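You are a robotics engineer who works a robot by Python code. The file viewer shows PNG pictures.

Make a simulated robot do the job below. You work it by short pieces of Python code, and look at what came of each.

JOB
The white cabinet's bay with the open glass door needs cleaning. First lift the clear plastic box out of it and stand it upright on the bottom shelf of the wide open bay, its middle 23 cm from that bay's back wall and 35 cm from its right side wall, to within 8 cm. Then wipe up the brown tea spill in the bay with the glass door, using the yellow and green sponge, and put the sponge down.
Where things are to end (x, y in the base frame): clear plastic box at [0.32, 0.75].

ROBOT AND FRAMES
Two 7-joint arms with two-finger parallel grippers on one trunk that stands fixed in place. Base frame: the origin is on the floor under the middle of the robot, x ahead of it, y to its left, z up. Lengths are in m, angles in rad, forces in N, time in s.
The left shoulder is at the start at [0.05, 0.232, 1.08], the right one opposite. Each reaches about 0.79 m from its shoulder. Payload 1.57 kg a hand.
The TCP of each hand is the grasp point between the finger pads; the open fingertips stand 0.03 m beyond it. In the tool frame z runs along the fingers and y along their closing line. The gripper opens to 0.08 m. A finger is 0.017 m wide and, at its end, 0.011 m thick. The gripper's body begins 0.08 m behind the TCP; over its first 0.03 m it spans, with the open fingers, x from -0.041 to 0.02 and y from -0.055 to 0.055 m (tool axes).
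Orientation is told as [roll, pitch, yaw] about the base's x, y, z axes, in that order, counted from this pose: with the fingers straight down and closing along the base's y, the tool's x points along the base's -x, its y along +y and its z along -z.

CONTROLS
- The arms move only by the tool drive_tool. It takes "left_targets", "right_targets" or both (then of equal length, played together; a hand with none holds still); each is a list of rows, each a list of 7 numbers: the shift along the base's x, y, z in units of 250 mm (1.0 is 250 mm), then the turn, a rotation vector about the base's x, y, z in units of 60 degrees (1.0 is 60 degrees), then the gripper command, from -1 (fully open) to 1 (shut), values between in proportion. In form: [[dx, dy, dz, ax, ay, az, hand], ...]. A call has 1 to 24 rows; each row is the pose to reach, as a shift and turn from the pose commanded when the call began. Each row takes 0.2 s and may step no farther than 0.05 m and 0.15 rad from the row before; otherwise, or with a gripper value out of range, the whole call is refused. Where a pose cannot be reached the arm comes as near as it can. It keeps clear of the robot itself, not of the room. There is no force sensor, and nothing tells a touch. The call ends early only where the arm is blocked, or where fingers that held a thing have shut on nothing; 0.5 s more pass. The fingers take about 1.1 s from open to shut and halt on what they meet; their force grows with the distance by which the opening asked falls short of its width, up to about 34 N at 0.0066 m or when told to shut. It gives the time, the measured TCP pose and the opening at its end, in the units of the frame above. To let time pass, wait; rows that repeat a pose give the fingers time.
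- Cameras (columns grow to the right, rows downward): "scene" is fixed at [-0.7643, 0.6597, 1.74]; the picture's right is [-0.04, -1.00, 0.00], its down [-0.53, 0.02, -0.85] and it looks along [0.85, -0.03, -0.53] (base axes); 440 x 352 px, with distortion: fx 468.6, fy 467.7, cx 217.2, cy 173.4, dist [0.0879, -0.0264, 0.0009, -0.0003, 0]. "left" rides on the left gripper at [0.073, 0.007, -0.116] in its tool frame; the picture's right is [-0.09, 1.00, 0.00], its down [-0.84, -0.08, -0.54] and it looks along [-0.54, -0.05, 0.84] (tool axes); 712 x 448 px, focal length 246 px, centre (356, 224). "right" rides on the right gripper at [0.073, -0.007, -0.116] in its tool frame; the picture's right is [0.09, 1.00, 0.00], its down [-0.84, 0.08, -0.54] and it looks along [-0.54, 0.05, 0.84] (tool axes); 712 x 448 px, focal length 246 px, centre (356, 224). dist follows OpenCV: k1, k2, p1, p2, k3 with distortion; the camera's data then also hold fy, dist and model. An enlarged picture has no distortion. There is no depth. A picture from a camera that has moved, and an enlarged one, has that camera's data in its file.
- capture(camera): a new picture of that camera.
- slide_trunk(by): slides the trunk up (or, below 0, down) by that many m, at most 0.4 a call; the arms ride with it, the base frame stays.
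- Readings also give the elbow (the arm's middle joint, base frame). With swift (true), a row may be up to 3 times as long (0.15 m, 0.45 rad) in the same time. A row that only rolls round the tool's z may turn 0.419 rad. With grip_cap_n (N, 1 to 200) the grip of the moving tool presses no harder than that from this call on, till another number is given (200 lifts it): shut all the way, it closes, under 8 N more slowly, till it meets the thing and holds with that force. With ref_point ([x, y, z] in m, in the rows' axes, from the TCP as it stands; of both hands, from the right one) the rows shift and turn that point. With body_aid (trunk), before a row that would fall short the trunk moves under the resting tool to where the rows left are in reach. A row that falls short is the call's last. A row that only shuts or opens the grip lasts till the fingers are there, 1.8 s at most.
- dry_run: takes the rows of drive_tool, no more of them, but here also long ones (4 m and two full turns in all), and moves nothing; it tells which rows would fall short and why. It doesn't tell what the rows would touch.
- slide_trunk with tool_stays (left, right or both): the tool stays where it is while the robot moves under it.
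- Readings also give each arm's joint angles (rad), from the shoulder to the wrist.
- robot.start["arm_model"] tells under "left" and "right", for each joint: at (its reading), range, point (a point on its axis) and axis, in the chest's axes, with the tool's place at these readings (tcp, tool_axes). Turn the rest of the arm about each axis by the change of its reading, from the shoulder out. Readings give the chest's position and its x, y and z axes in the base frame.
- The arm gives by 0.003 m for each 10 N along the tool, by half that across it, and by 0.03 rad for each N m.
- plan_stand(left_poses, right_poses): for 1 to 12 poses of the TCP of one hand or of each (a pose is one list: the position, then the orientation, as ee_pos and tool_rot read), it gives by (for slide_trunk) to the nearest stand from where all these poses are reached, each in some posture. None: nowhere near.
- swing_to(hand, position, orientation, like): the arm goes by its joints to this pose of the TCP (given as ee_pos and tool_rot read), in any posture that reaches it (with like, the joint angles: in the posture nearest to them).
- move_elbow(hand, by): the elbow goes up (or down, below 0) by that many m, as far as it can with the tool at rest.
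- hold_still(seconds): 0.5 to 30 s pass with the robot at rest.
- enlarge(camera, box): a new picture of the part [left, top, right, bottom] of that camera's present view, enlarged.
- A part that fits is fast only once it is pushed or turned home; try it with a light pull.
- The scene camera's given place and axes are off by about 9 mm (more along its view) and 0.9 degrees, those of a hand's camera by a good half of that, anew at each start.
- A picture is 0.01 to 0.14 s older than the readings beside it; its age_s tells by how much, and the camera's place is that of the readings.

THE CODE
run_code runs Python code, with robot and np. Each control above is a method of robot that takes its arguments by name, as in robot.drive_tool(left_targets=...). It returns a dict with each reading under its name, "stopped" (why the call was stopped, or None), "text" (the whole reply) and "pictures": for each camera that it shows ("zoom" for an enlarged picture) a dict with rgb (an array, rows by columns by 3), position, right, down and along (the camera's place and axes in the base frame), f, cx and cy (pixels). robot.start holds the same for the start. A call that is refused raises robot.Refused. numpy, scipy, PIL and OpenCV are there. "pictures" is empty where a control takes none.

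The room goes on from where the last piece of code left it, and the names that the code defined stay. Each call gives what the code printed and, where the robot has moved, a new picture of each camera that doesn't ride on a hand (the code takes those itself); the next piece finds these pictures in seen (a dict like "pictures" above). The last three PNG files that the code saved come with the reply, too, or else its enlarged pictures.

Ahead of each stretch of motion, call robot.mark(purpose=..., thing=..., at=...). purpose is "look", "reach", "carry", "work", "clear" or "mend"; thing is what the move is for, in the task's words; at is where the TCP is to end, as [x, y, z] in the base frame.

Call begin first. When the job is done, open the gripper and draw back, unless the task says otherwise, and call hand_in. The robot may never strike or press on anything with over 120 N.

Request:
begin()

```text
The code runs in /workdir/runs/start0.
t: 0.0
left_ee_pos: [0.3137, 0.3274, 1.2473]
left_tool_rot: [0.002, -0.003, 0.0]
left_opening: 0.08
left_joint angles: [-0.031, 2.491, 0.559, 1.4, 2.515, -2.011, 0.353]
left_elbow: [0.0743, 0.4036, 1.3184]
right_ee_pos: [0.3017, -0.2968, 1.195]
right_tool_rot: [0.0, 0.001, -0.001]
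right_opening: 0.08
right_joint angles: [-0.016, 2.384, 0.625, 1.682, 2.505, -1.883, 0.552]
right_elbow: [0.0688, -0.4276, 1.3046]
trunk travel left (down, up): [-0.249, 0.194]
chest position: [-0.0004, -0.0001, 1.0818]
chest axes: [[1.0, 0.0, 0.0], [0.0, 1.0, 0.0], [0.0, 0.0, 1.0]]
at 0 s; pictures: scene
```

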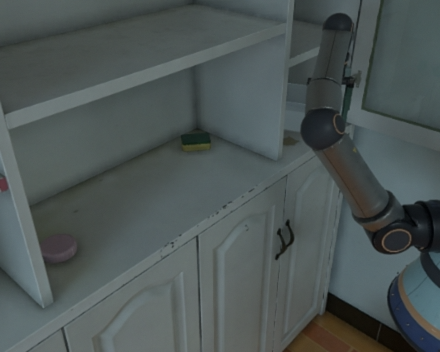

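```python
from PIL import Image
import cv2
print(robot.start.keys())
print(robot.start['text'])
print(robot.start['arm_model'])
def save(p,name,s=1,gain=1.0):
    im=p['rgb']
    if gain!=1: im=np.clip(im.astype(float)*gain,0,255).astype(np.uint8)
    im=Image.fromarray(im)
    if s!=1: im=im.resize((int(im.width*s),int(im.height*s)),Image.LANCZOS)
    im.save(name)
P={}
for c in ['scene','left','right']:
    r=robot.capture(camera=c)
    P[c]=r['pictures'][c]
    print({k:v for k,v in P[c].items() if k!='rgb'})
    save(P[c],c+'.png',3 if c=='scene' else 2,1.5 if c=='scene' else 1)
```

```text
dict_keys(['stopped', 'text', 't', 'left_ee_pos', 'left_tool_rot', 'left_opening', 'left_joint angles', 'left_elbow', 'right_ee_pos', 'right_tool_rot', 'right_opening', 'right_joint angles', 'right_elbow', 'trunk travel left (down, up)', 'chest position', 'chest axes', 'pictures', 'arm_model'])
t: 0.0
left_ee_pos: [0.3137, 0.3274, 1.2473]
left_tool_rot: [0.002, -0.003, 0.0]
left_opening: 0.08
left_joint angles: [-0.031, 2.491, 0.559, 1.4, 2.515, -2.011, 0.353]
left_elbow: [0.0743, 0.4036, 1.3184]
right_ee_pos: [0.3017, -0.2968, 1.195]
right_tool_rot: [0.0, 0.001, -0.001]
right_opening: 0.08
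right_joint angles: [-0.016, 2.384, 0.625, 1.682, 2.505, -1.883, 0.552]
right_elbow: [0.0688, -0.4276, 1.3046]
trunk travel left (down, up): [-0.249, 0.194]
chest position: [-0.0004, -0.0001, 1.0818]
chest axes: [[1.0, 0.0, 0.0], [0.0, 1.0, 0.0], [0.0, 0.0, 1.0]]
{'left': {'at': [-0.03142, 2.48989, 0.55833, 1.39888, 2.51432, -2.0101, 0.35186], 'range': [[-1.15192, 2.96706], [-0.40143, 2.56563], [-2.56563, 2.56563], [0.03491, 2.51327], [-2.86234, 2.86234], [-2.00713, 2.00713], [-3.00197, 3.00197]], 'point': [[0.05, 0.1677, 0.0], [0.05, 0.2321, 0.0], [0.0522, 0.2857, 0.0702], [0.0745, 0.4023, 0.2399], [0.1495, 0.3873, 0.2934], [0.3141, 0.327, 0.376], [0.3142, 0.327, 0.321]], 'axis': [[0.0, -1.0, 0.0], [0.9995, 0.0, -0.0313], [-0.0249, -0.6066, -0.7946], [0.5134, 0.6743, -0.5308], [-0.8494, 0.3112, -0.4262], [-0.3439, -0.939, -0.0003], [-0.001, 0.0001, 1.0]], 'slides': [False, False, False, False, False, False, False], 'tcp': [0.3143, 0.327, 0.166], 'tool_axes': [[-1.0, -0.0008, -0.001], [-0.0008, 1.0, -0.0001], [0.001, -0.0001, -1.0]]}, 'right': {'at': [-0.01501, 2.3836, 0.62535, 1.68197, 2.50437, -1.88304, 0.5517], 'range': [[-1.15192, 2.96706], [-0.40143, 2.56563], [-2.56563, 2.56563], [0.03491, 2.51327], [-2.86234, 2.86234], [-2.00713, 2.00713], [-3.00197, 3.00197]], 'point': [[0.05, -0.1677, 0.0], [0.05, -0.2321, 0.0], [0.051, -0.2928, 0.0642], [0.0695, -0.426, 0.2217], [0.1455, -0.3933, 0.265], [0.3025, -0.2966, 0.3245], [0.3026, -0.2966, 0.2695]], 'axis': [[0.0, -1.0, 0.0], [-0.9999, 0.0, 0.015], [0.0109, -0.6875, 0.7261], [-0.5769, 0.5888, 0.5661], [0.8105, 0.4987, 0.3073], [0.524, -0.8517, 0.0001], [0.0002, 0.0, -1.0]], 'slides': [False, False, False, False, False, False, False], 'tcp': [0.3026, -0.2966, 0.1145], 'tool_axes': [[-1.0, 0.0001, -0.0002], [0.0001, 1.0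, 0.0], [0.0002, 0.0, -1.0]]}}
{'position': array([-0.7643,  0.6597,  1.74  ]), 'right': array([-0.039 , -0.9992,  0.    ]), 'down': array([-0.5313,  0.0208, -0.847 ]), 'along': array([ 0.8463, -0.0331, -0.5317]), 'f': 468.6, 'cx': 217.2, 'cy': 173.4, 'fy': 467.7, 'dist': array([ 0.0879, -0.0264,  0.0009, -0.0003,  0.    ]), 'model': 'radial', 'age_s': 0.107}
{'position': array([0.2404, 0.3319, 1.3624]), 'right': array([9.040e-02, 9.959e-01, 6.000e-04]), 'down': array([ 0.8363, -0.0763,  0.5429]), 'along': array([ 0.5408, -0.0485, -0.8398]), 'f': 245.5, 'cx': 356.0, 'cy': 224.0, 'age_s': 0.032}
{'position': array([ 0.2298, -0.3036,  1.3102]), 'right': array([-9.210e-02,  9.958e-01,  6.000e-04]), 'down': array([0.8363, 0.077 , 0.5428]), 'along': array([ 0.5404,  0.0505, -0.8399]), 'f': 245.5, 'cx': 356.0, 'cy': 224.0, 'age_s': 0.029}
at 0 s; pictures: scene.png, left.png, right.png
```

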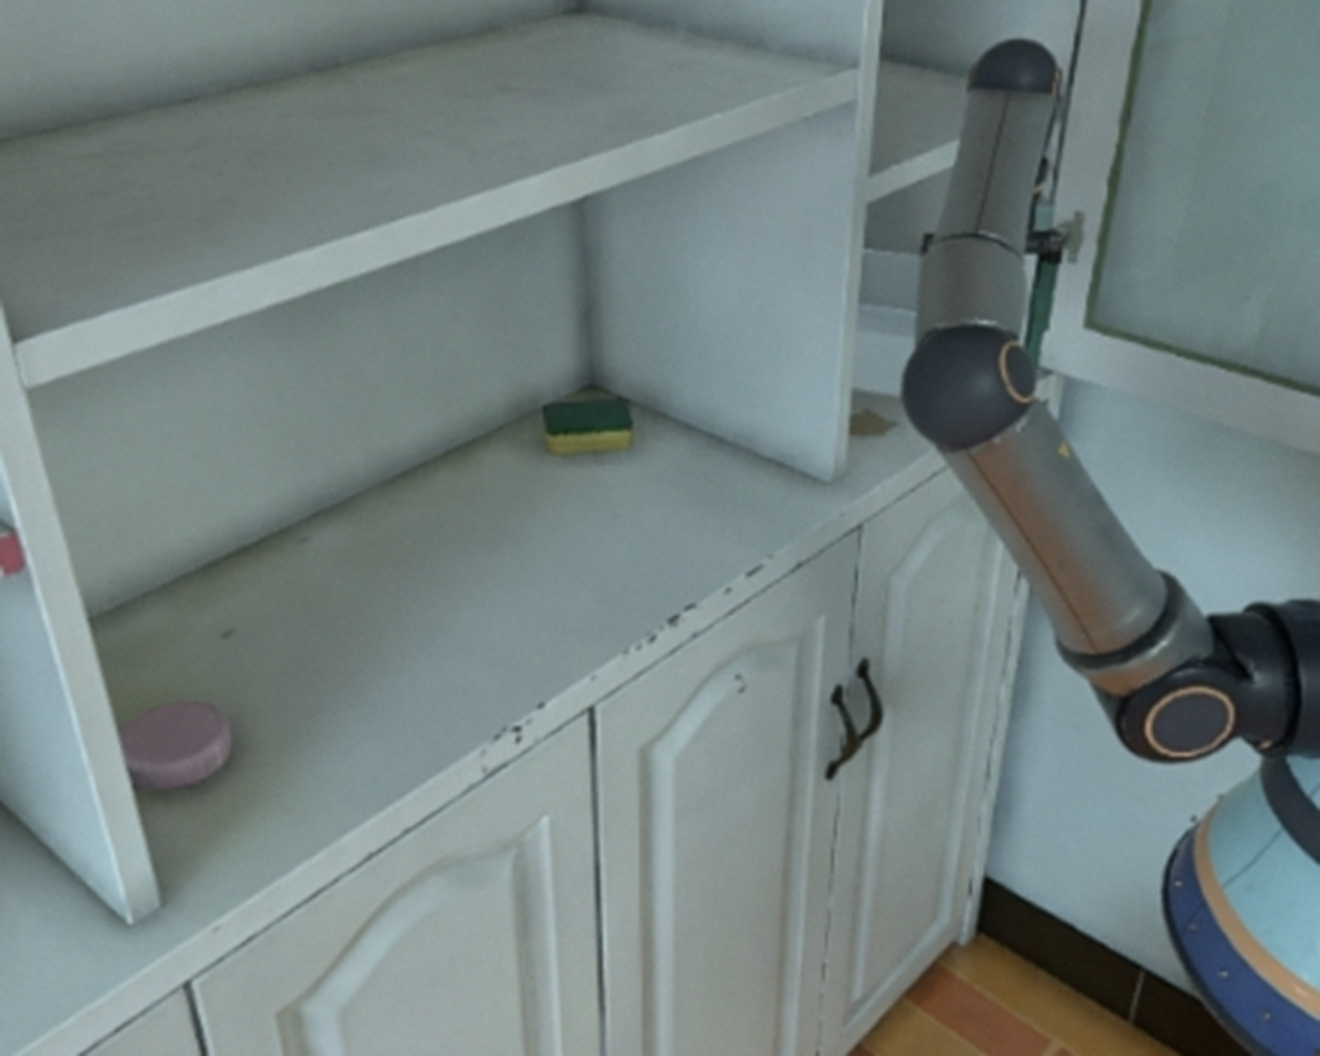

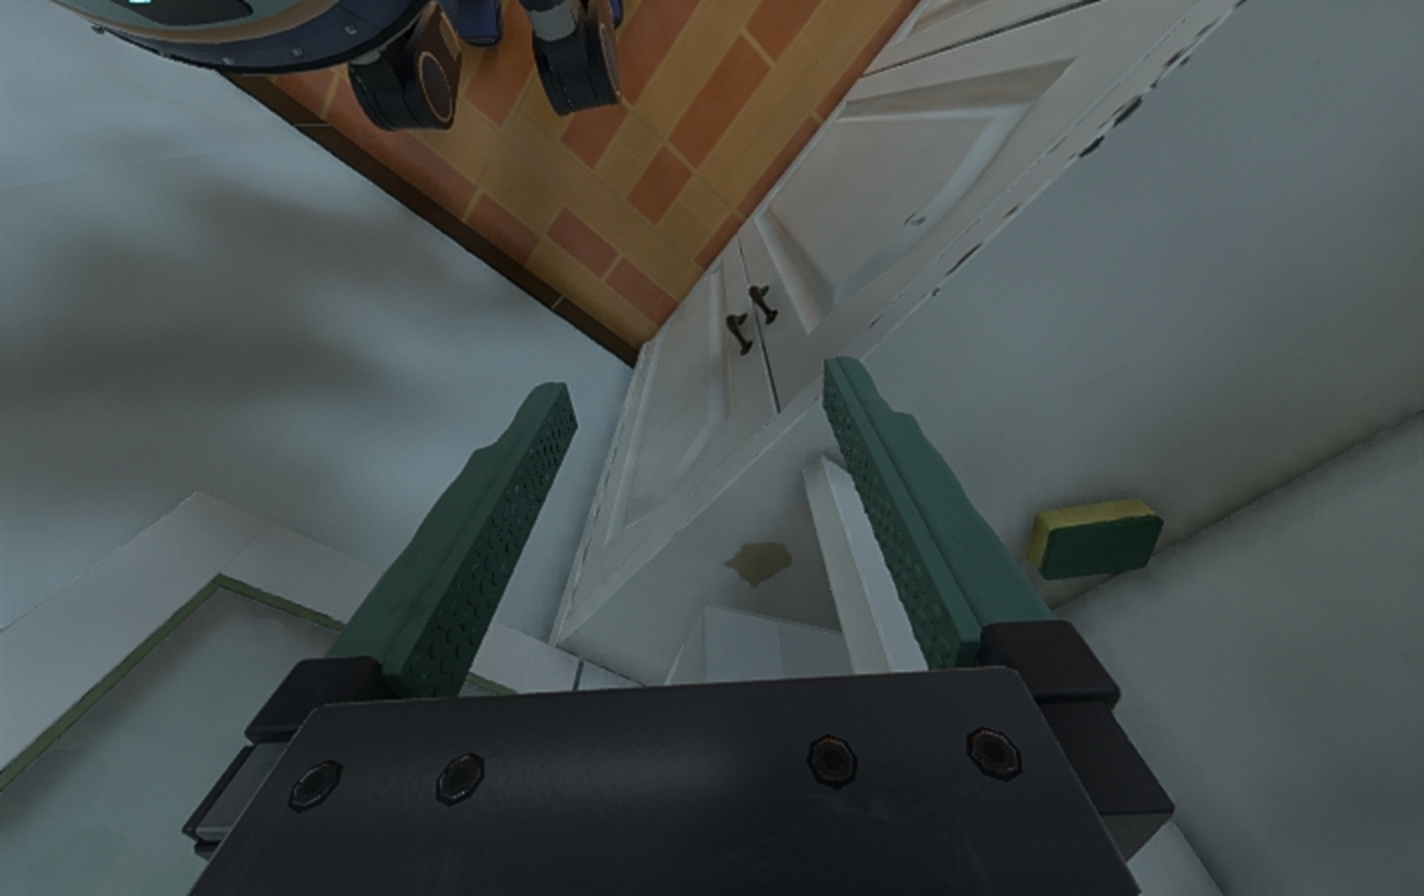

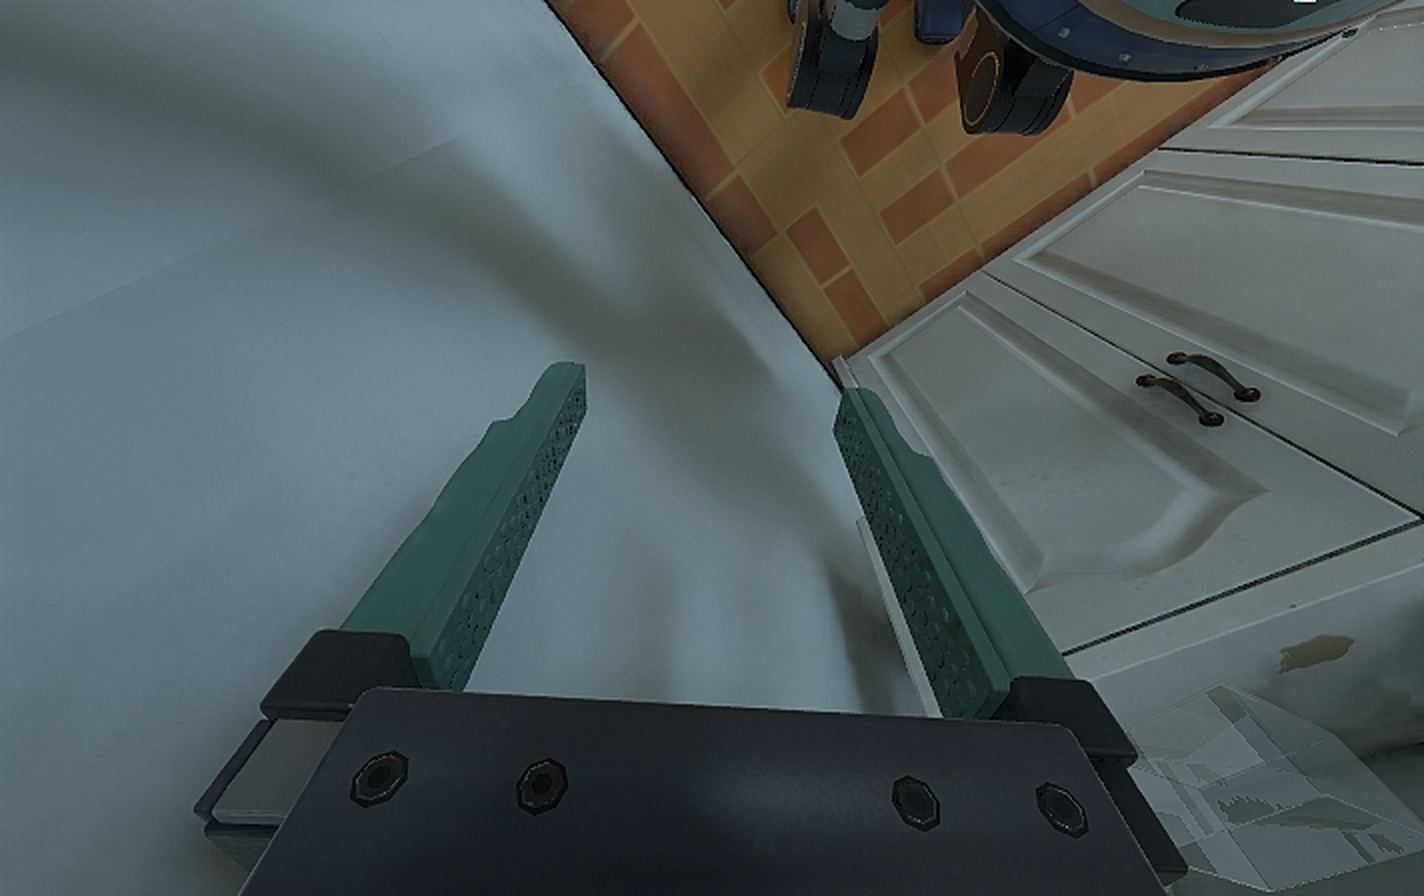

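```python
Z={}
def zoom(cam,box,name,gain=1.5,rot=False):
    r=robot.enlarge(camera=cam,box=box)
    p=r['pictures']['zoom']; Z[name]=p
    print(name,p['rgb'].shape,{k:v for k,v in p.items() if k!='rgb'})
    save(p,name+'.png',1,gain)
    return p
zoom('scene',[260,50,370,170],'z1')
zoom('right',[530,290,712,448],'z2')
zoom('left',[260,210,470,370],'z3')
```

```text
z1 (351, 440, 3) {'position': array([-0.7643,  0.6597,  1.74  ]), 'right': array([-0.039 , -0.9992,  0.    ]), 'down': array([-0.5313,  0.0208, -0.847 ]), 'along': array([ 0.8463, -0.0331, -0.5317]), 'f': 1374.5, 'cx': -64.7, 'cy': 360.6, 'age_s': 0.107}
z2 (448, 712, 3) {'position': array([ 0.2298, -0.3036,  1.3102]), 'right': array([-9.210e-02,  9.958e-01,  6.000e-04]), 'down': array([0.8363, 0.077 , 0.5428]), 'along': array([ 0.5404,  0.0505, -0.8399]), 'f': 696.1, 'cx': -297.4, 'cy': -187.1, 'age_s': 0.029}
z3 (448, 712, 3) {'position': array([0.2404, 0.3319, 1.3624]), 'right': array([9.040e-02, 9.959e-01, 6.000e-04]), 'down': array([ 0.8363, -0.0763,  0.5429]), 'along': array([ 0.5408, -0.0485, -0.8398]), 'f': 687.4, 'cx': 330.8, 'cy': 39.2, 'age_s': 0.032}
at 0 s; pictures: z1.png, z2.png, z3.png
```

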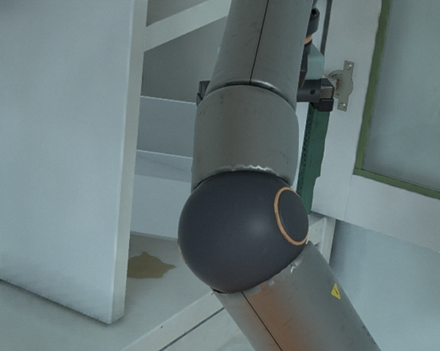

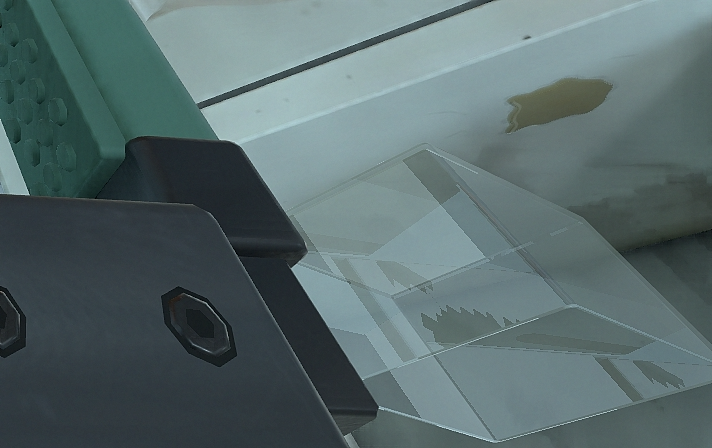

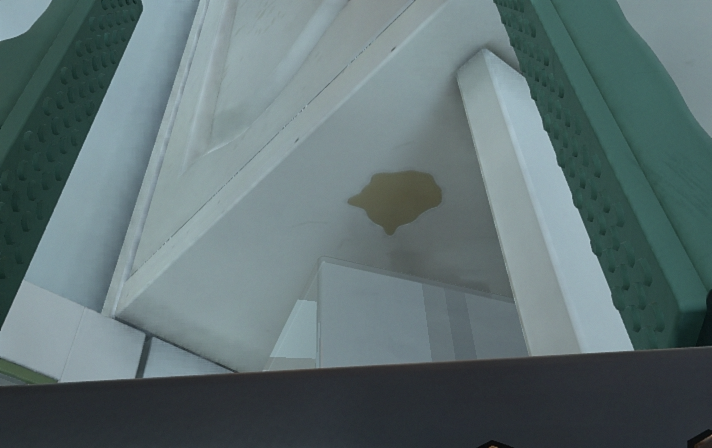

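```python
np.set_printoptions(precision=4,suppress=True)
def ray(p,u,v):
    fy=p.get('fy',p['f'])
    if 'dist' in p and p['dist'] is not None:
        K=np.array([[p['f'],0,p['cx']],[0,fy,p['cy']],[0,0,1]])
        x,y=cv2.undistortPoints(np.array([[[u,v]]],float),K,np.array(p['dist'],float))[0,0]
    else: x,y=(u-p['cx'])/p['f'],(v-p['cy'])/fy
    d=np.array(p['along'])+x*np.array(p['right'])+y*np.array(p['down'])
    return np.array(p['position'],float),d/np.linalg.norm(d)
def tri(*obs):
    A=np.zeros((3,3));b=np.zeros(3);rs=[ray(*o) for o in obs]
    for o,d in rs:
        M=np.eye(3)-np.outer(d,d);A+=M;b+=M@o
    X=np.linalg.solve(A,b)
    return X,[round(float(np.linalg.norm(np.cross(X-o,d))),4) for o,d in rs]
def onz(p,u,v,z):
    o,d=ray(p,u,v);return o+d*(z-o[2])/d[2]
def proj(p,X):
    X=np.atleast_2d(X)-np.array(p['position'])
    x=X@np.array(p['right']);y=X@np.array(p['down']);z=X@np.array(p['along'])
    x=x/z;y=y/z
    if 'dist' in p and p['dist'] is not None:
        k1,k2,p1,p2,k3=p['dist'];r2=x*x+y*y;k=1+k1*r2+k2*r2*r2
        x,y=x*k+2*p1*x*y+p2*(r2+2*x*x),y*k+p1*(r2+2*y*y)+2*p2*x*y
    return np.stack([p['f']*x+p['cx'],p.get('fy',p['f'])*y+p['cy']],1)
S,L,R=P['scene'],P['left'],P['right']
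s3=lambda u,v:(S,(u+.5)/3-.5,(v+.5)/3-.5)
l2=lambda u,v:(L,u/2,v/2)
r2=lambda u,v:(R,u/2,v/2)
print('spill',tri((Z['z1'],148,266),(Z['z2'],558,103),(Z['z3'],397,199)))
print('spill LR',tri((Z['z2'],558,103),(Z['z3'],397,199)))
print('handle1 top',tri(s3(863,665),l2(746,349),r2(1211,420)))
print('handle2 top',tri(s3(838,690),l2(771,317),r2(1247,395)))
print('handle2 bot',tri(s3(831,773),l2(755,291),r2(1176,358)))
print('sponge top',tri(s3(587,415),l2(1100,547)))
print('divider foot',tri((Z['z1'],110,324),(Z['z3'],485,47)))
print('box corner',tri((Z['z2'],425,144),(Z['z3'],322,258)))
print('floor corner',tri(s3(968,945),l2(642,344),r2(838,357)))
zoom('scene',[165,115,235,165],'z4')
zoom('left',[495,230,605,310],'z5')
zoom('right',[560,330,712,448],'z6',1.9)
```

```text
spill (array([0.6213, 0.3548, 0.9965]), [0.0074, 0.0043, 0.0077])
spill LR (array([0.6152, 0.3467, 1.0043]), [0.0011, 0.0011])
handle1 top (array([0.4829, 0.3648, 0.7583]), [0.009, 0.0102, 0.0018])
handle2 top (array([0.4478, 0.3981, 0.7499]), [0.0089, 0.0096, 0.0011])
handle2 bot (array([0.4445, 0.3938, 0.6344]), [0.0137, 0.0166, 0.0043])
sponge top (array([0.6142, 0.678 , 1.0138]), [0.0006, 0.0006])
divider foot (array([0.5059, 0.4165, 0.9803]), [0.0054, 0.0054])
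box corner (array([0.6731, 0.286 , 1.0044]), [0.0001, 0.0001])
floor corner (array([0.7345, 0.0989, 0.0091]), [0.0122, 0.0139, 0.0041])
z4 (351, 440, 3) {'position': array([-0.7643,  0.6597,  1.74  ]), 'right': array([-0.039 , -0.9992,  0.    ]), 'down': array([-0.5313,  0.0208, -0.847 ]), 'along': array([ 0.8463, -0.0331, -0.5317]), 'f': 2946.2, 'cx': 327.9, 'cy': 385.4, 'age_s': 0.107}
z5 (448, 712, 3) {'position': array([0.2404, 0.3319, 1.3624]), 'right': array([0.0904, 0.9959, 0.0006]), 'down': array([ 0.8363, -0.0763,  0.5429]), 'along': array([ 0.5408, -0.0485, -0.8398]), 'f': 1374.8, 'cx': -730.4, 'cy': -33.6, 'age_s': 0.032}
z6 (448, 712, 3) {'position': array([ 0.2298, -0.3036,  1.3102]), 'right': array([-0.0921,  0.9958,  0.0006]), 'down': array([0.8363, 0.077 , 0.5428]), 'along': array([ 0.5404,  0.0505, -0.8399]), 'f': 932.1, 'cx': -639.6, 'cy': -402.4, 'age_s': 0.029}
at 0 s; pictures: z4.png, z5.png, z6.png
```

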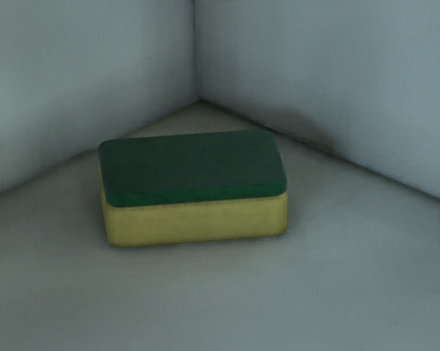

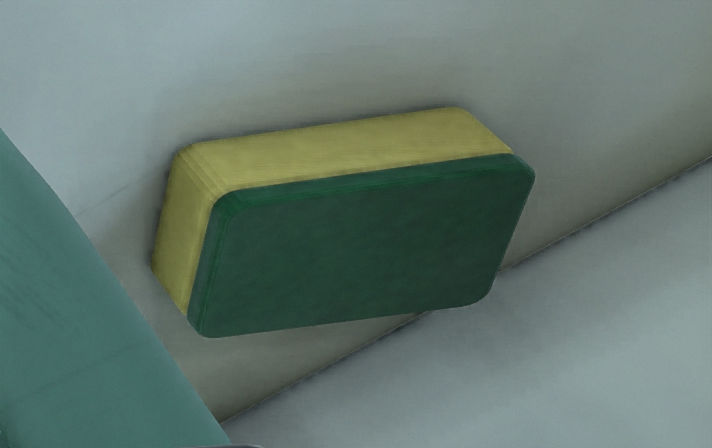

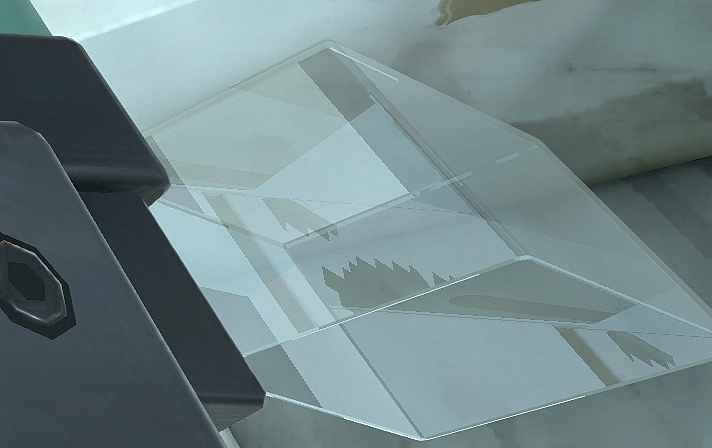

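```python
def zs(cam,box,name,gain=1.5,s=None):
    r=robot.enlarge(camera=cam,box=box)
    p=r['pictures']['zoom']; Z[name]=p
    if s is None: s=2 if cam=='scene' else 1
    if s!=1:
        im=cv2.resize(p['rgb'],None,fx=s,fy=s,interpolation=cv2.INTER_CUBIC)
        p=dict(p);p['rgb']=im;p['f']*=s;p['cx']=(p['cx']+.5)*s-.5;p['cy']=(p['cy']+.5)*s-.5
        if 'fy' in p:p['fy']*=s
        Z[name]=p
    save(p,name+'.png',1,gain)
    return p
zs('scene',[215,130,365,270],'a1')
zs('left',[300,90,490,230],'a2')
zs('right',[520,150,712,340],'a3')
print(proj(S,[[0.0743,0.4036,1.3184],[0.3137,0.3274,1.4573],[0.05,0.232,1.0818]])*3+1)
print(proj(Z['z1'],[[0.0743,0.4036,1.3184]]))
```

```text
[[ 987.3139  380.9017]
 [1037.4495   70.7116]
 [1187.3147  677.8514]]
[[260.8422 223.8137]]
at 0 s; pictures: a1.png, a2.png, a3.png
```

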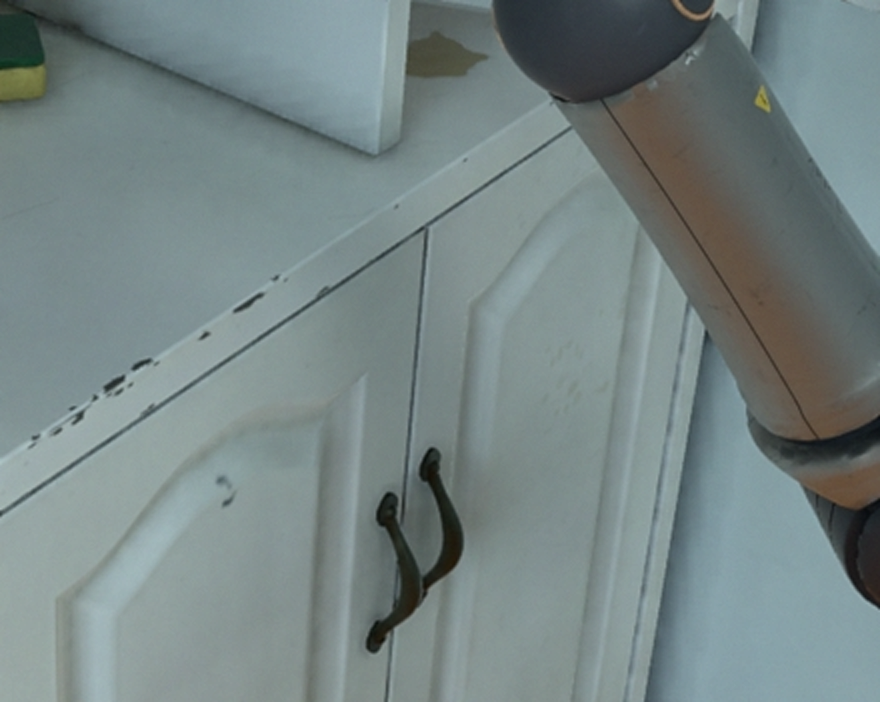

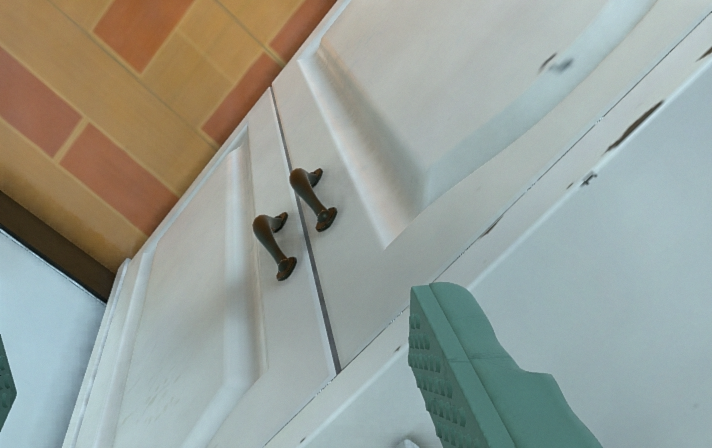

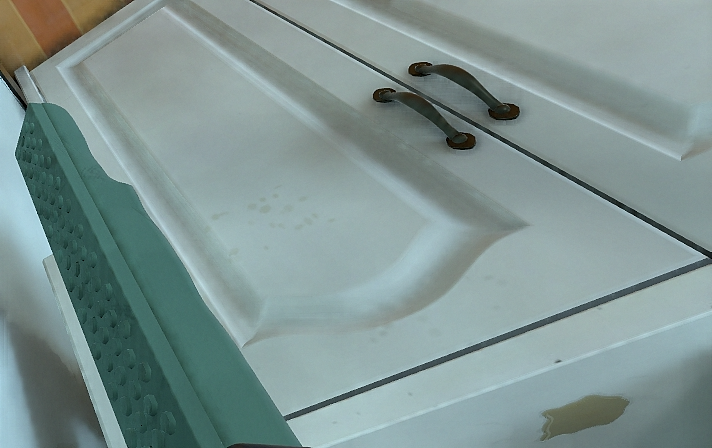

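```python
from scipy.spatial.transform import Rotation as Rot
from scipy.optimize import least_squares
Z['S']=S;Z['L']=L;Z['R']=R
camof=lambda n:{'S':0,'L':1,'R':2,'z1':0,'z4':0,'a1':0,'z2':2,'z6':2,'a3':2,'z3':1,'z5':1,'a2':1}[n]
def corr(p,c):
    q=dict(p);Rm=Rot.from_rotvec(c[:3]).as_matrix()
    for k in('right','down','along'):q[k]=Rm@np.array(p[k])
    q['position']=np.array(p['position'])+c[3:6];return q
pts={
'hAt':[('a1',429,465),('a2',287,268),('a3',461,141)],
'hBt':[('a1',386,509),('a2',326,219),('a3',504,112)],
'hBb':[('a1',375,638),('a2',315,178),('a3',420,69)],
'hAb':[('a2',279,222),('a3',384,95)],
'gap':[('a1',427,229),('a2',339,372),('a3',714,259)],
'gapb':[('a2',271,87),('R',983/2,271/2)],
'chip1':[('a1',397,206),('z3',393,48),('a3',558,361)],
'pc':[('a1',365,374),('a2',386,248),('a3',682,159)],
'scuff':[('a1',227,502),('a2',548,62)],
'big':[('a1',248,302),('a2',636,124)],
'sp1':[('a1',488,57),('z3',347,202),('z2',507,100)],
'sp2':[('a1',436,32),('z3',390,235),('z2',506,133)],
'box':[('z2',425,144),('z3',322,258)],
'div':[('a1',376,155),('z3',485,47)],
'fl':[('S',968/3,945/3),('a2',127,258),('a3',22,66)],
}
names=list(pts)
X0=np.array([tri(*[(Z[n],u,v) for n,u,v in pts[k]])[0] for k in names])
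def res(x):
    C=x[:18].reshape(3,6);X=dict(zip(names,x[18:].reshape(-1,3)));r=[]
    for k in names:
        for n,u,v in pts[k]:
            r+=list((proj(corr(Z[n],C[camof(n)]),X[k])[0]-[u,v])/(2.0 if len(n)>1 else 1))
    for i,(a,b) in enumerate([(0.9,0.009),(.5,.005),(.5,.005)]):
        r+=list(C[i,:3]/np.radians(a*.7))+list(C[i,3:]/(b*.7))
    r+=list((proj(corr(Z['z1'],C[0]),[0.0743,0.4036,1.3184])[0]-[243,231])/4)
    r+=[(X['hAt'][2]-X['hBt'][2])/.001,(X['hAb'][2]-X['hBb'][2])/.001]
    r+=list((X['gap']-X['gapb'])[:2]/.002)+list((X['hBt']-X['hBb'])[:2]/.001)+list((X['hAt']-X['hAb'])[:2]/.001)
    for k in['sp2','box','div']: r.append((X[k][2]-X['sp1'][2])/.001)
    r.append(X['fl'][2]/.01)
    return np.array(r)
sol=least_squares(res,np.r_[np.zeros(18),X0.ravel()],loss='soft_l1')
C=sol.x[:18].reshape(3,6);print(np.degrees(C[:,:3]),C[:,3:]);print(np.round(sol.fun,1))
for k,x in zip(names,sol.x[18:].reshape(-1,3)):print(k,x)
```

```text
[[-0.0436 -0.2329 -0.5258]
 [-0.0216 -0.1762 -0.111 ]
 [-0.2767 -0.4253  0.1115]] [[-0.0024 -0.0036  0.0037]
 [ 0.0019  0.0035 -0.0014]
 [-0.0011 -0.0003 -0.0014]]
[ -1.    2.2  -0.    0.1  -1.4  -0.    0.6  -0.8   0.2   0.    2.4   0.3
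   0.2   0.   -0.7   0.1   1.6   0.3   0.3  -0.2  -1.7  -0.2   0.1  -0.9
   0.2  -0.2  -0.1  -1.5   0.3   0.2  -0.5   0.7   1.1   0.1  12.5  11.5
   0.  -28.8   0.1   0.3  -0.1  -0.1   0.1   0.7  -0.   -0.   -0.   -0.
   0.2   0.2   0.2   0.1   0.1  -0.6  -0.1  -0.1   0.2   0.   -0.4  -0.5
  -0.7  -0.3   0.2   0.1  -0.5   0.3   0.4  -1.   -0.5   0.4  -0.5   0.1
  -1.8   1.   -1.1   0.2   0.1   0.3  -0.1  -0.4  -0.8  -0.4  -0.6   0.6
  -0.1  -0.5  -0.3   0.5   1.   -0.4  -0.8  -1.2   0.3  -0.3  -0.1  -0.4
  -0.3   0.2   1.8   0.3   0.5  -0.   -0.1  -0.1   0.   -0.2  -0.3   0.5
   0.3   0.7]
hAt [0.4832 0.3586 0.758 ]
hBt [0.4462 0.3916 0.7562]
hBb [0.4462 0.3917 0.6413]
hAb [0.4831 0.3588 0.6416]
gap [0.4673 0.3775 0.9622]
gapb [0.4662 0.3776 0.062 ]
chip1 [0.5674 0.3753 0.916 ]
pc [0.4268 0.4174 0.8793]
scuff [0.3301 0.5137 0.8586]
big [0.3346 0.5058 0.9988]
sp1 [0.6195 0.3125 1.001 ]
sp2 [0.6579 0.3416 1.0007]
box [0.677  0.2889 1.0015]
div [0.4905 0.4094 1.0013]
fl [0.7376 0.0974 0.0065]
at 0 s; pictures: none, as the robot has not moved
```

```python
pts['chip1']=[('a1',465,160),('z3',393,48),('a3',558,361)]
X0=np.array([tri(*[(Z[n],u,v) for n,u,v in pts[k]])[0] for k in names])
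sol=least_squares(res,np.r_[np.zeros(18),X0.ravel()],loss='soft_l1')
C=sol.x[:18].reshape(3,6);print(np.degrees(C[:,:3]),C[:,3:]);print(np.abs(sol.fun).max())
XX=dict(zip(names,sol.x[18:].reshape(-1,3)))
for k in names:print(k,XX[k])
Q={n:corr(Z[n],C[camof(n)]) for n in Z}
ZS=XX['sp1'][2]
sp=lambda u,v,z=ZS:onz(Q['S'],(u+.5)/3-.5,(v+.5)/3-.5,z)
print('front edge',onz(Q['a1'],0,461,ZS),onz(Q['a1'],550,99,ZS),sp(0,1054),onz(Q['z3'],117,316,ZS),onz(Q['z3'],445,2,ZS),onz(Q['L'],624,2,ZS))
print('back corner',onz(Q['z4'],199,98,ZS),'back',onz(Q['z4'],0,193,ZS),sp(92,618),onz(Q['z5'],222,424,ZS),onz(Q['z5'],710,157,ZS),onz(Q['L'],711,205,ZS))
print('div',onz(Q['a1'],376,155,ZS),onz(Q['a1'],399,143,ZS),onz(Q['z4'],438,200,ZS),onz(Q['z3'],458,72,ZS))
print('left div',sp(133,924),sp(160,905))
print('right wall foot',onz(Q['z3'],112,318,ZS),onz(Q['z3'],150,335,ZS),onz(Q['z3'],238,372,ZS))
print('box',onz(Q['z6'],330,40,ZS),onz(Q['z6'],538,141,ZS),onz(Q['z6'],146,134,ZS),onz(Q['z6'],284,246,ZS),onz(Q['z3'],512,299,ZS),onz(Q['z3'],263,370,ZS))
print('back narrow',onz(Q['z6'],592,186,ZS),onz(Q['z6'],710,160,ZS))
```

```text
[[-0.0819 -0.2117 -0.4003]
 [-0.0125 -0.1762 -0.1422]
 [-0.2696 -0.4312  0.0854]] [[-0.0026 -0.005   0.0038]
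 [ 0.002   0.0035 -0.0012]
 [-0.0012 -0.0003 -0.0017]]
26.242878582063
hAt [0.4836 0.3588 0.7574]
hBt [0.4466 0.3918 0.7557]
hBb [0.4467 0.392  0.6407]
hAb [0.4835 0.3589 0.641 ]
gap [0.4677 0.3779 0.9619]
gapb [0.4666 0.3779 0.0611]
chip1 [0.5656 0.3367 0.9517]
pc [0.4272 0.4177 0.8789]
scuff [0.3304 0.5141 0.858 ]
big [0.335  0.5062 0.9983]
sp1 [0.6202 0.313  1.0005]
sp2 [0.6588 0.3422 1.0002]
box [0.6774 0.2888 1.0011]
div [0.4912 0.4098 1.0007]
fl [0.7377 0.0974 0.0064]
front edge [0.1921 0.6497 1.0005] [0.5592 0.2848 1.0005] [-0.1724  1.0252  1.0005] [0.7382 0.1073 1.0005] [0.4559 0.3851 1.0005] [0.2126 0.6357 1.0005]
back corner [0.7364 0.6575 1.0005] back [0.6273 0.7645 1.0005] [0.285  1.1041 1.0005] [0.7292 0.6728 1.0005] [0.6005 0.8005 1.0005] [0.4938 0.908  1.0005]
div [0.4924 0.4092 1.0005] [0.5066 0.3924 1.0005] [0.6093 0.5318 1.0005] [0.5091 0.3934 1.0005]
left div [-0.0742  0.9734  1.0005] [-0.0583  0.9597  1.0005]
right wall foot [0.7405 0.1023 1.0005] [0.7671 0.1289 1.0005] [0.8297 0.1957 1.0005]
box [0.6765 0.2911 1.0005] [0.7674 0.4939 1.0005] [0.7847 0.2443 1.0005] [0.9215 0.4276 1.0005] [0.7466 0.4398 1.0005] [0.8287 0.2189 1.0005]
back narrow [0.8175 0.5743 1.0005] [0.7781 0.6215 1.0005]
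at 0 s; pictures: none, as the robot has not moved
```

```python
del pts['chip1'];names=list(pts)
X0=np.array([tri(*[(Z[n],u,v) for n,u,v in pts[k]])[0] for k in names])
sol=least_squares(res,np.r_[np.zeros(18),X0.ravel()],loss='soft_l1')
C=sol.x[:18].reshape(3,6);print(np.degrees(C[:,:3]),C[:,3:]);print(np.abs(sol.fun).max())
XX=dict(zip(names,sol.x[18:].reshape(-1,3)));ZS=XX['sp1'][2];print(ZS)
Q={n:corr(Z[n],C[camof(n)]) for n in Z}
h=np.sqrt(.5)
M=np.array([[h,h,0],[-h,h,0],[0,0,1]])  # columns: a,b,z axes in base
cab=lambda X:np.array(X)@M
base=lambda X:np.array(X)@M.T
def onpl(p,u,v,ax,val):
    o,d=ray(p,u,v);o=cab(o);d=cab(d);return o+d*(val-o[ax])/d[ax]
def above(p,u,v,xy):
    o,d=ray(p,u,v);t=((np.array(xy[:2])-o[:2])@d[:2])/(d[:2]@d[:2]);return o+t*d
b0=onz(Q['z6'],330,40,ZS);b1=onz(Q['z6'],538,141,ZS);b2=onz(Q['z6'],284,246,ZS)
print(cab(b0),cab(b1),cab(b2))
print('top',cab(above(Q['z6'],526,257,b0)),cab(above(Q['z6'],422,439,b2)))
for zz in(1.12,1.13,1.14):print([cab(onz(Q['z6'],u,v,zz)) for u,v in[(526,257),(712,335),(712,360),(422,439),(266,395),(245,357)]])
s3q=lambda u,v:(Q['S'],(u+.5)/3-.5,(v+.5)/3-.5)
print('shelf wide',onpl(*s3q(858,69),0,0.057),onpl(*s3q(856,100),0,0.057),onpl(*s3q(580,12),0,0.057),onpl(*s3q(14,345),0,-0.72),onpl(*s3q(25,388),0,-0.72))
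for bb in (0.64,0.66):print('shelf narrow',onpl(Q['z1'],146,26,1,bb),onpl(Q['z1'],144,51,1,bb),onpl(Q['z1'],228,15,1,bb))
print('sponge',[cab(onz(Q['z5'],u,v,ZS)) for u,v in[(180,146),(463,104),(148,270)]],[cab(onz(Q['z4'],u,v,ZS)) for u,v in[(108,248),(288,235)]])
for a,b in [((98,140),(497,303)),((105,197),(540,162)),((287,183),(220,207)),((271,129),(197,340))]:
    x,e=tri((Q['z4'],*a),(Q['z5'],*b));print(x,cab(x),e)
print('spill',[cab(onz(Q['z3'],u,v,ZS)) for u,v in[(347,202),(375,174),(415,170),(440,187),(441,203),(390,235)]])
print('door',tri(s3q(1087,326),(Q['L'],520/2,694/2)), )
for zz in (1.0,1.01):print([cab(onz(Q['L'],u/2,v/2,zz)) for u,v in[(195,492),(550,645)]],[cab(onz(*s3q(u,v),zz)) for u,v in[(1045,370),(1319,452)]],cab(onz(Q['a3'],45,258,zz)))
print('pink',cab(onz(*s3q(178,760),ZS)))
```

```text
[[-0.0523 -0.2399 -0.4591]
 [-0.0203 -0.1823 -0.1449]
 [-0.2425 -0.4008  0.0869]] [[-0.0027 -0.0044  0.0036]
 [ 0.0018  0.0038 -0.0015]
 [-0.001  -0.0003 -0.0013]]
2.3576122252287064
1.0009519434112184
[0.2724 0.6843 1.001 ] [0.1934 0.8921 1.001 ] [0.3492 0.9538 1.001 ]
top [0.2733 0.6844 1.1091] [0.3505 0.9539 1.1073]
[array([0.279, 0.644, 1.12 ]), array([0.2177, 0.8046, 1.12  ]), array([0.2186, 0.8449, 1.12  ]), array([0.3522, 0.8905, 1.12  ]), array([0.4066, 0.7567, 1.12  ]), array([0.4029, 0.6914, 1.12  ])]
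[array([0.2841, 0.6071, 1.13  ]), array([0.2261, 0.7592, 1.13  ]), array([0.227 , 0.7974, 1.13  ]), array([0.3535, 0.8406, 1.13  ]), array([0.405 , 0.7139, 1.13  ]), array([0.4015, 0.652 , 1.13  ])]
[array([0.2893, 0.5702, 1.14  ]), array([0.2346, 0.7138, 1.14  ]), array([0.2354, 0.7499, 1.14  ]), array([0.3548, 0.7906, 1.14  ]), array([0.4035, 0.671 , 1.14  ]), array([0.4001, 0.6126, 1.14  ])]
shelf wide [0.057  0.6432 1.4226] [0.057  0.6426 1.3959] [0.057  0.9877 1.4207] [-0.72    0.639   1.4219] [-0.72    0.6398  1.3963]
shelf narrow [0.0856 0.64   1.3194] [0.0858 0.64   1.2945] [0.2369 0.64   1.2943]
shelf narrow [0.116  0.66   1.3076] [0.1161 0.66   1.282 ] [0.2715 0.66   1.2819]
sponge [array([-0.028 ,  0.8446,  1.001 ]), array([-0.0982,  0.9008,  1.001 ]), array([0.0113, 0.8898, 1.001 ])] [array([-0.0993,  0.8984,  1.001 ]), array([-0.0266,  0.8393,  1.001 ])]
[0.6223 0.711  1.0363] [-0.0627  0.9428  1.0363] [0.002, 0.002]
[0.5648 0.7062 1.0319] [-0.1     0.8988  1.0319] [0.001, 0.001]
[0.5766 0.6128 1.031 ] [-0.0256  0.841   1.031 ] [0.0005, 0.0005]
[0.636  0.6195 1.0331] [0.0117 0.8878 1.0331] [0.0015, 0.0015]
spill [array([0.217 , 0.6593, 1.001 ]), array([0.1826, 0.6564, 1.001 ]), array([0.1615, 0.6758, 1.001 ]), array([0.1621, 0.7013, 1.001 ]), array([0.1734, 0.7135, 1.001 ]), array([0.2231, 0.7078, 1.001 ])]
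door (array([0.7376, 0.0772, 1.0602]), [0.0028, 0.0028])
[array([0.4593, 0.2195, 1.    ]), array([0.452 , 0.5889, 1.    ])] [array([0.452 , 0.6091, 1.    ]), array([0.4631, 0.294 , 1.    ])] [0.458  0.2332 1.    ]
[array([0.4447, 0.2248, 1.01  ]), array([0.4377, 0.5839, 1.01  ])] [array([0.4324, 0.5998, 1.01  ]), array([0.4433, 0.289 , 1.01  ])] [0.4554 0.224  1.01  ]
pink [-0.6313  0.7599  1.001 ]
at 0 s; pictures: none, as the robot has not moved
```

```python
from scipy.interpolate import PchipInterpolator
R0=np.diag([-1.,1,-1])
def Rof(psi,th,rho=0):
    return (Rot.from_euler('z',45+psi,degrees=True)*Rot.from_euler('y',-th,degrees=True)).as_matrix()@R0@Rot.from_euler('z',rho,degrees=True).as_matrix()
def Rread(r): return Rot.from_euler('xyz',r['left_tool_rot']).as_matrix()@R0
def rpy(Rm): return Rot.from_matrix(Rm@R0).as_euler('xyz')
g_of=lambda w:1-2*w/0.08
# pose: a,b,z,psi,theta,rho,opening
cur=np.r_[cab(robot.start['left_ee_pos']),-45,0,0,0.08]
def path(wps,v=0.035,w=0.11,start=None,nmin=2):
    W=np.array([cur if start is None else start]+[np.array(x,float) for x in wps])
    def dist(p,q):
        return max(np.linalg.norm(p[:3]-q[:3])/v,Rot.from_matrix(Rof(*p[3:6])@Rof(*q[3:6]).T).magnitude()/w,abs(p[6]-q[6])/0.016,1e-6)
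    t=np.r_[0,np.cumsum([dist(p,q) for p,q in zip(W,W[1:])])]
    f=PchipInterpolator(t,W);tt=np.linspace(0,t[-1],300);D=f(tt)
    s=np.r_[0,np.cumsum([dist(p,q) for p,q in zip(D,D[1:])])]
    n=max(nmin,int(np.ceil(s[-1]+1.5)))
    sp_=np.minimum(1,np.minimum(np.arange(n)+1,n-np.arange(n))/2.4);u=np.cumsum(sp_)/sp_.sum()
    return f(np.interp(u*s[-1],s,tt))
def rows(ps,start=None):
    c=cur if start is None else start;Rc=Rof(*c[3:6])
    return [list(map(float,np.r_[base(p[:3]-c[:3])/.25,Rot.from_matrix(Rof(*p[3:6])@Rc.T).as_rotvec()/np.radians(60),np.clip(g_of(p[6]),-1,1)])) for p in np.array(ps,float)]
def show(r):
    Rm=Rread(r);p=np.array(r['left_ee_pos'])
    print('stopped',r['stopped'],'t',r['t'],'tcp',cab(p),'cmd',cur,'rot err',np.degrees(cab(Rot.from_matrix(Rm@Rof(*cur[3:6]).T).as_rotvec())))
    print('open',r['left_opening'],'q',r['left_joint angles'],'elbow',cab(r['left_elbow']),'wrist',cab(p-.21*Rm[:,2]),'chest',r['chest position'])
def go(ps,**k):
    global cur,last
    last=robot.drive_tool(left_targets=rows(ps),**k);cur=np.array(ps[-1],float);show(last)
    if last['stopped']:print(last['text'])
    return last
wrist=lambda p:np.array(p[:3])-.21*cab(Rof(*p[3:6])[:,2])
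pre=[0.225,0.565,1.16,-45,60,0,0.05]
ps=path([[0.10,0.49,1.20,-45,28,0,0.065],pre]);print(len(ps));print(np.c_[ps,[wrist(p) for p in ps]])
print(robot.dry_run(left_targets=rows(ps))['text'])
print(robot.dry_run(left_targets=rows([pre,[0.37,0.72,1.15,-68,70,0,.05],[0.343,0.712,1.085,-68,52,0,.05],[0.343,0.712,1.105,-68,52,0,.05],[0.33,0.52,1.11,-55,52,0,0],[0.25,0.46,1.12,-20,52,0,0],[0.03,0.50,1.12,0,52,0,0],[-0.193,0.757,1.085,0,52,0,0],[-0.193,0.72,1.16,0,52,0,0],[-0.044,0.885,1.035,20,50,0,0.08]]))['text'])
print('wall',cab(onz(Q['R'],555/2,0,0)),cab(onz(Q['R'],832/2,368/2,0)))
```

```text
12
[[ -0.0003   0.4554   1.2428 -45.       2.381    0.       0.0787  -0.0065
    0.4492   1.4526]
 [  0.0183   0.4603   1.2341 -45.       7.1429   0.       0.076   -0.0001
    0.4418   1.4425]
 [  0.0407   0.4672   1.224  -45.      12.8571   0.       0.0729   0.0077
    0.4342   1.4288]
 [  0.0631   0.4751   1.2145 -45.      18.5714   0.       0.0698   0.0158
    0.4278   1.4135]
 [  0.0855   0.4839   1.2055 -45.      24.2857   0.       0.0669   0.0244
    0.4228   1.3969]
 [  0.1078   0.4934   1.1971 -45.      30.       0.       0.064    0.0336
    0.4192   1.379 ]
 [  0.1302   0.5043   1.1892 -45.      35.7143   0.       0.0612   0.0435
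    0.4176   1.3597]
 [  0.1525   0.5166   1.1816 -45.      41.4286   0.       0.0584   0.0542
    0.4184   1.339 ]
 [  0.1748   0.5302   1.1744 -45.      47.1429   0.       0.0558   0.066
    0.4214   1.3172]
 [  0.1971   0.545    1.1677 -45.      52.8571   0.       0.0532   0.0788
    0.4267   1.2945]
 [  0.2157   0.5582   1.1625 -45.      57.619    0.       0.051    0.0903
    0.4328   1.2749]
 [  0.225    0.565    1.16   -45.      60.       0.       0.05     0.0964
    0.4364   1.265 ]]
every row is in reach
left hand would fall short: row 2, 3, 4, 5, 6 (row 2: joint 1, 2 at its end (1 is at the shoulder); short by 0.025 m and 0.052 rad; another posture of the arm reaches the last pose; with body_aid the robot looks for a place from which the rows are in reach)
wall [ 0.4881 -0.4187  0.    ] [0.4863 0.6117 0.    ]
at 0 s; pictures: scene
```

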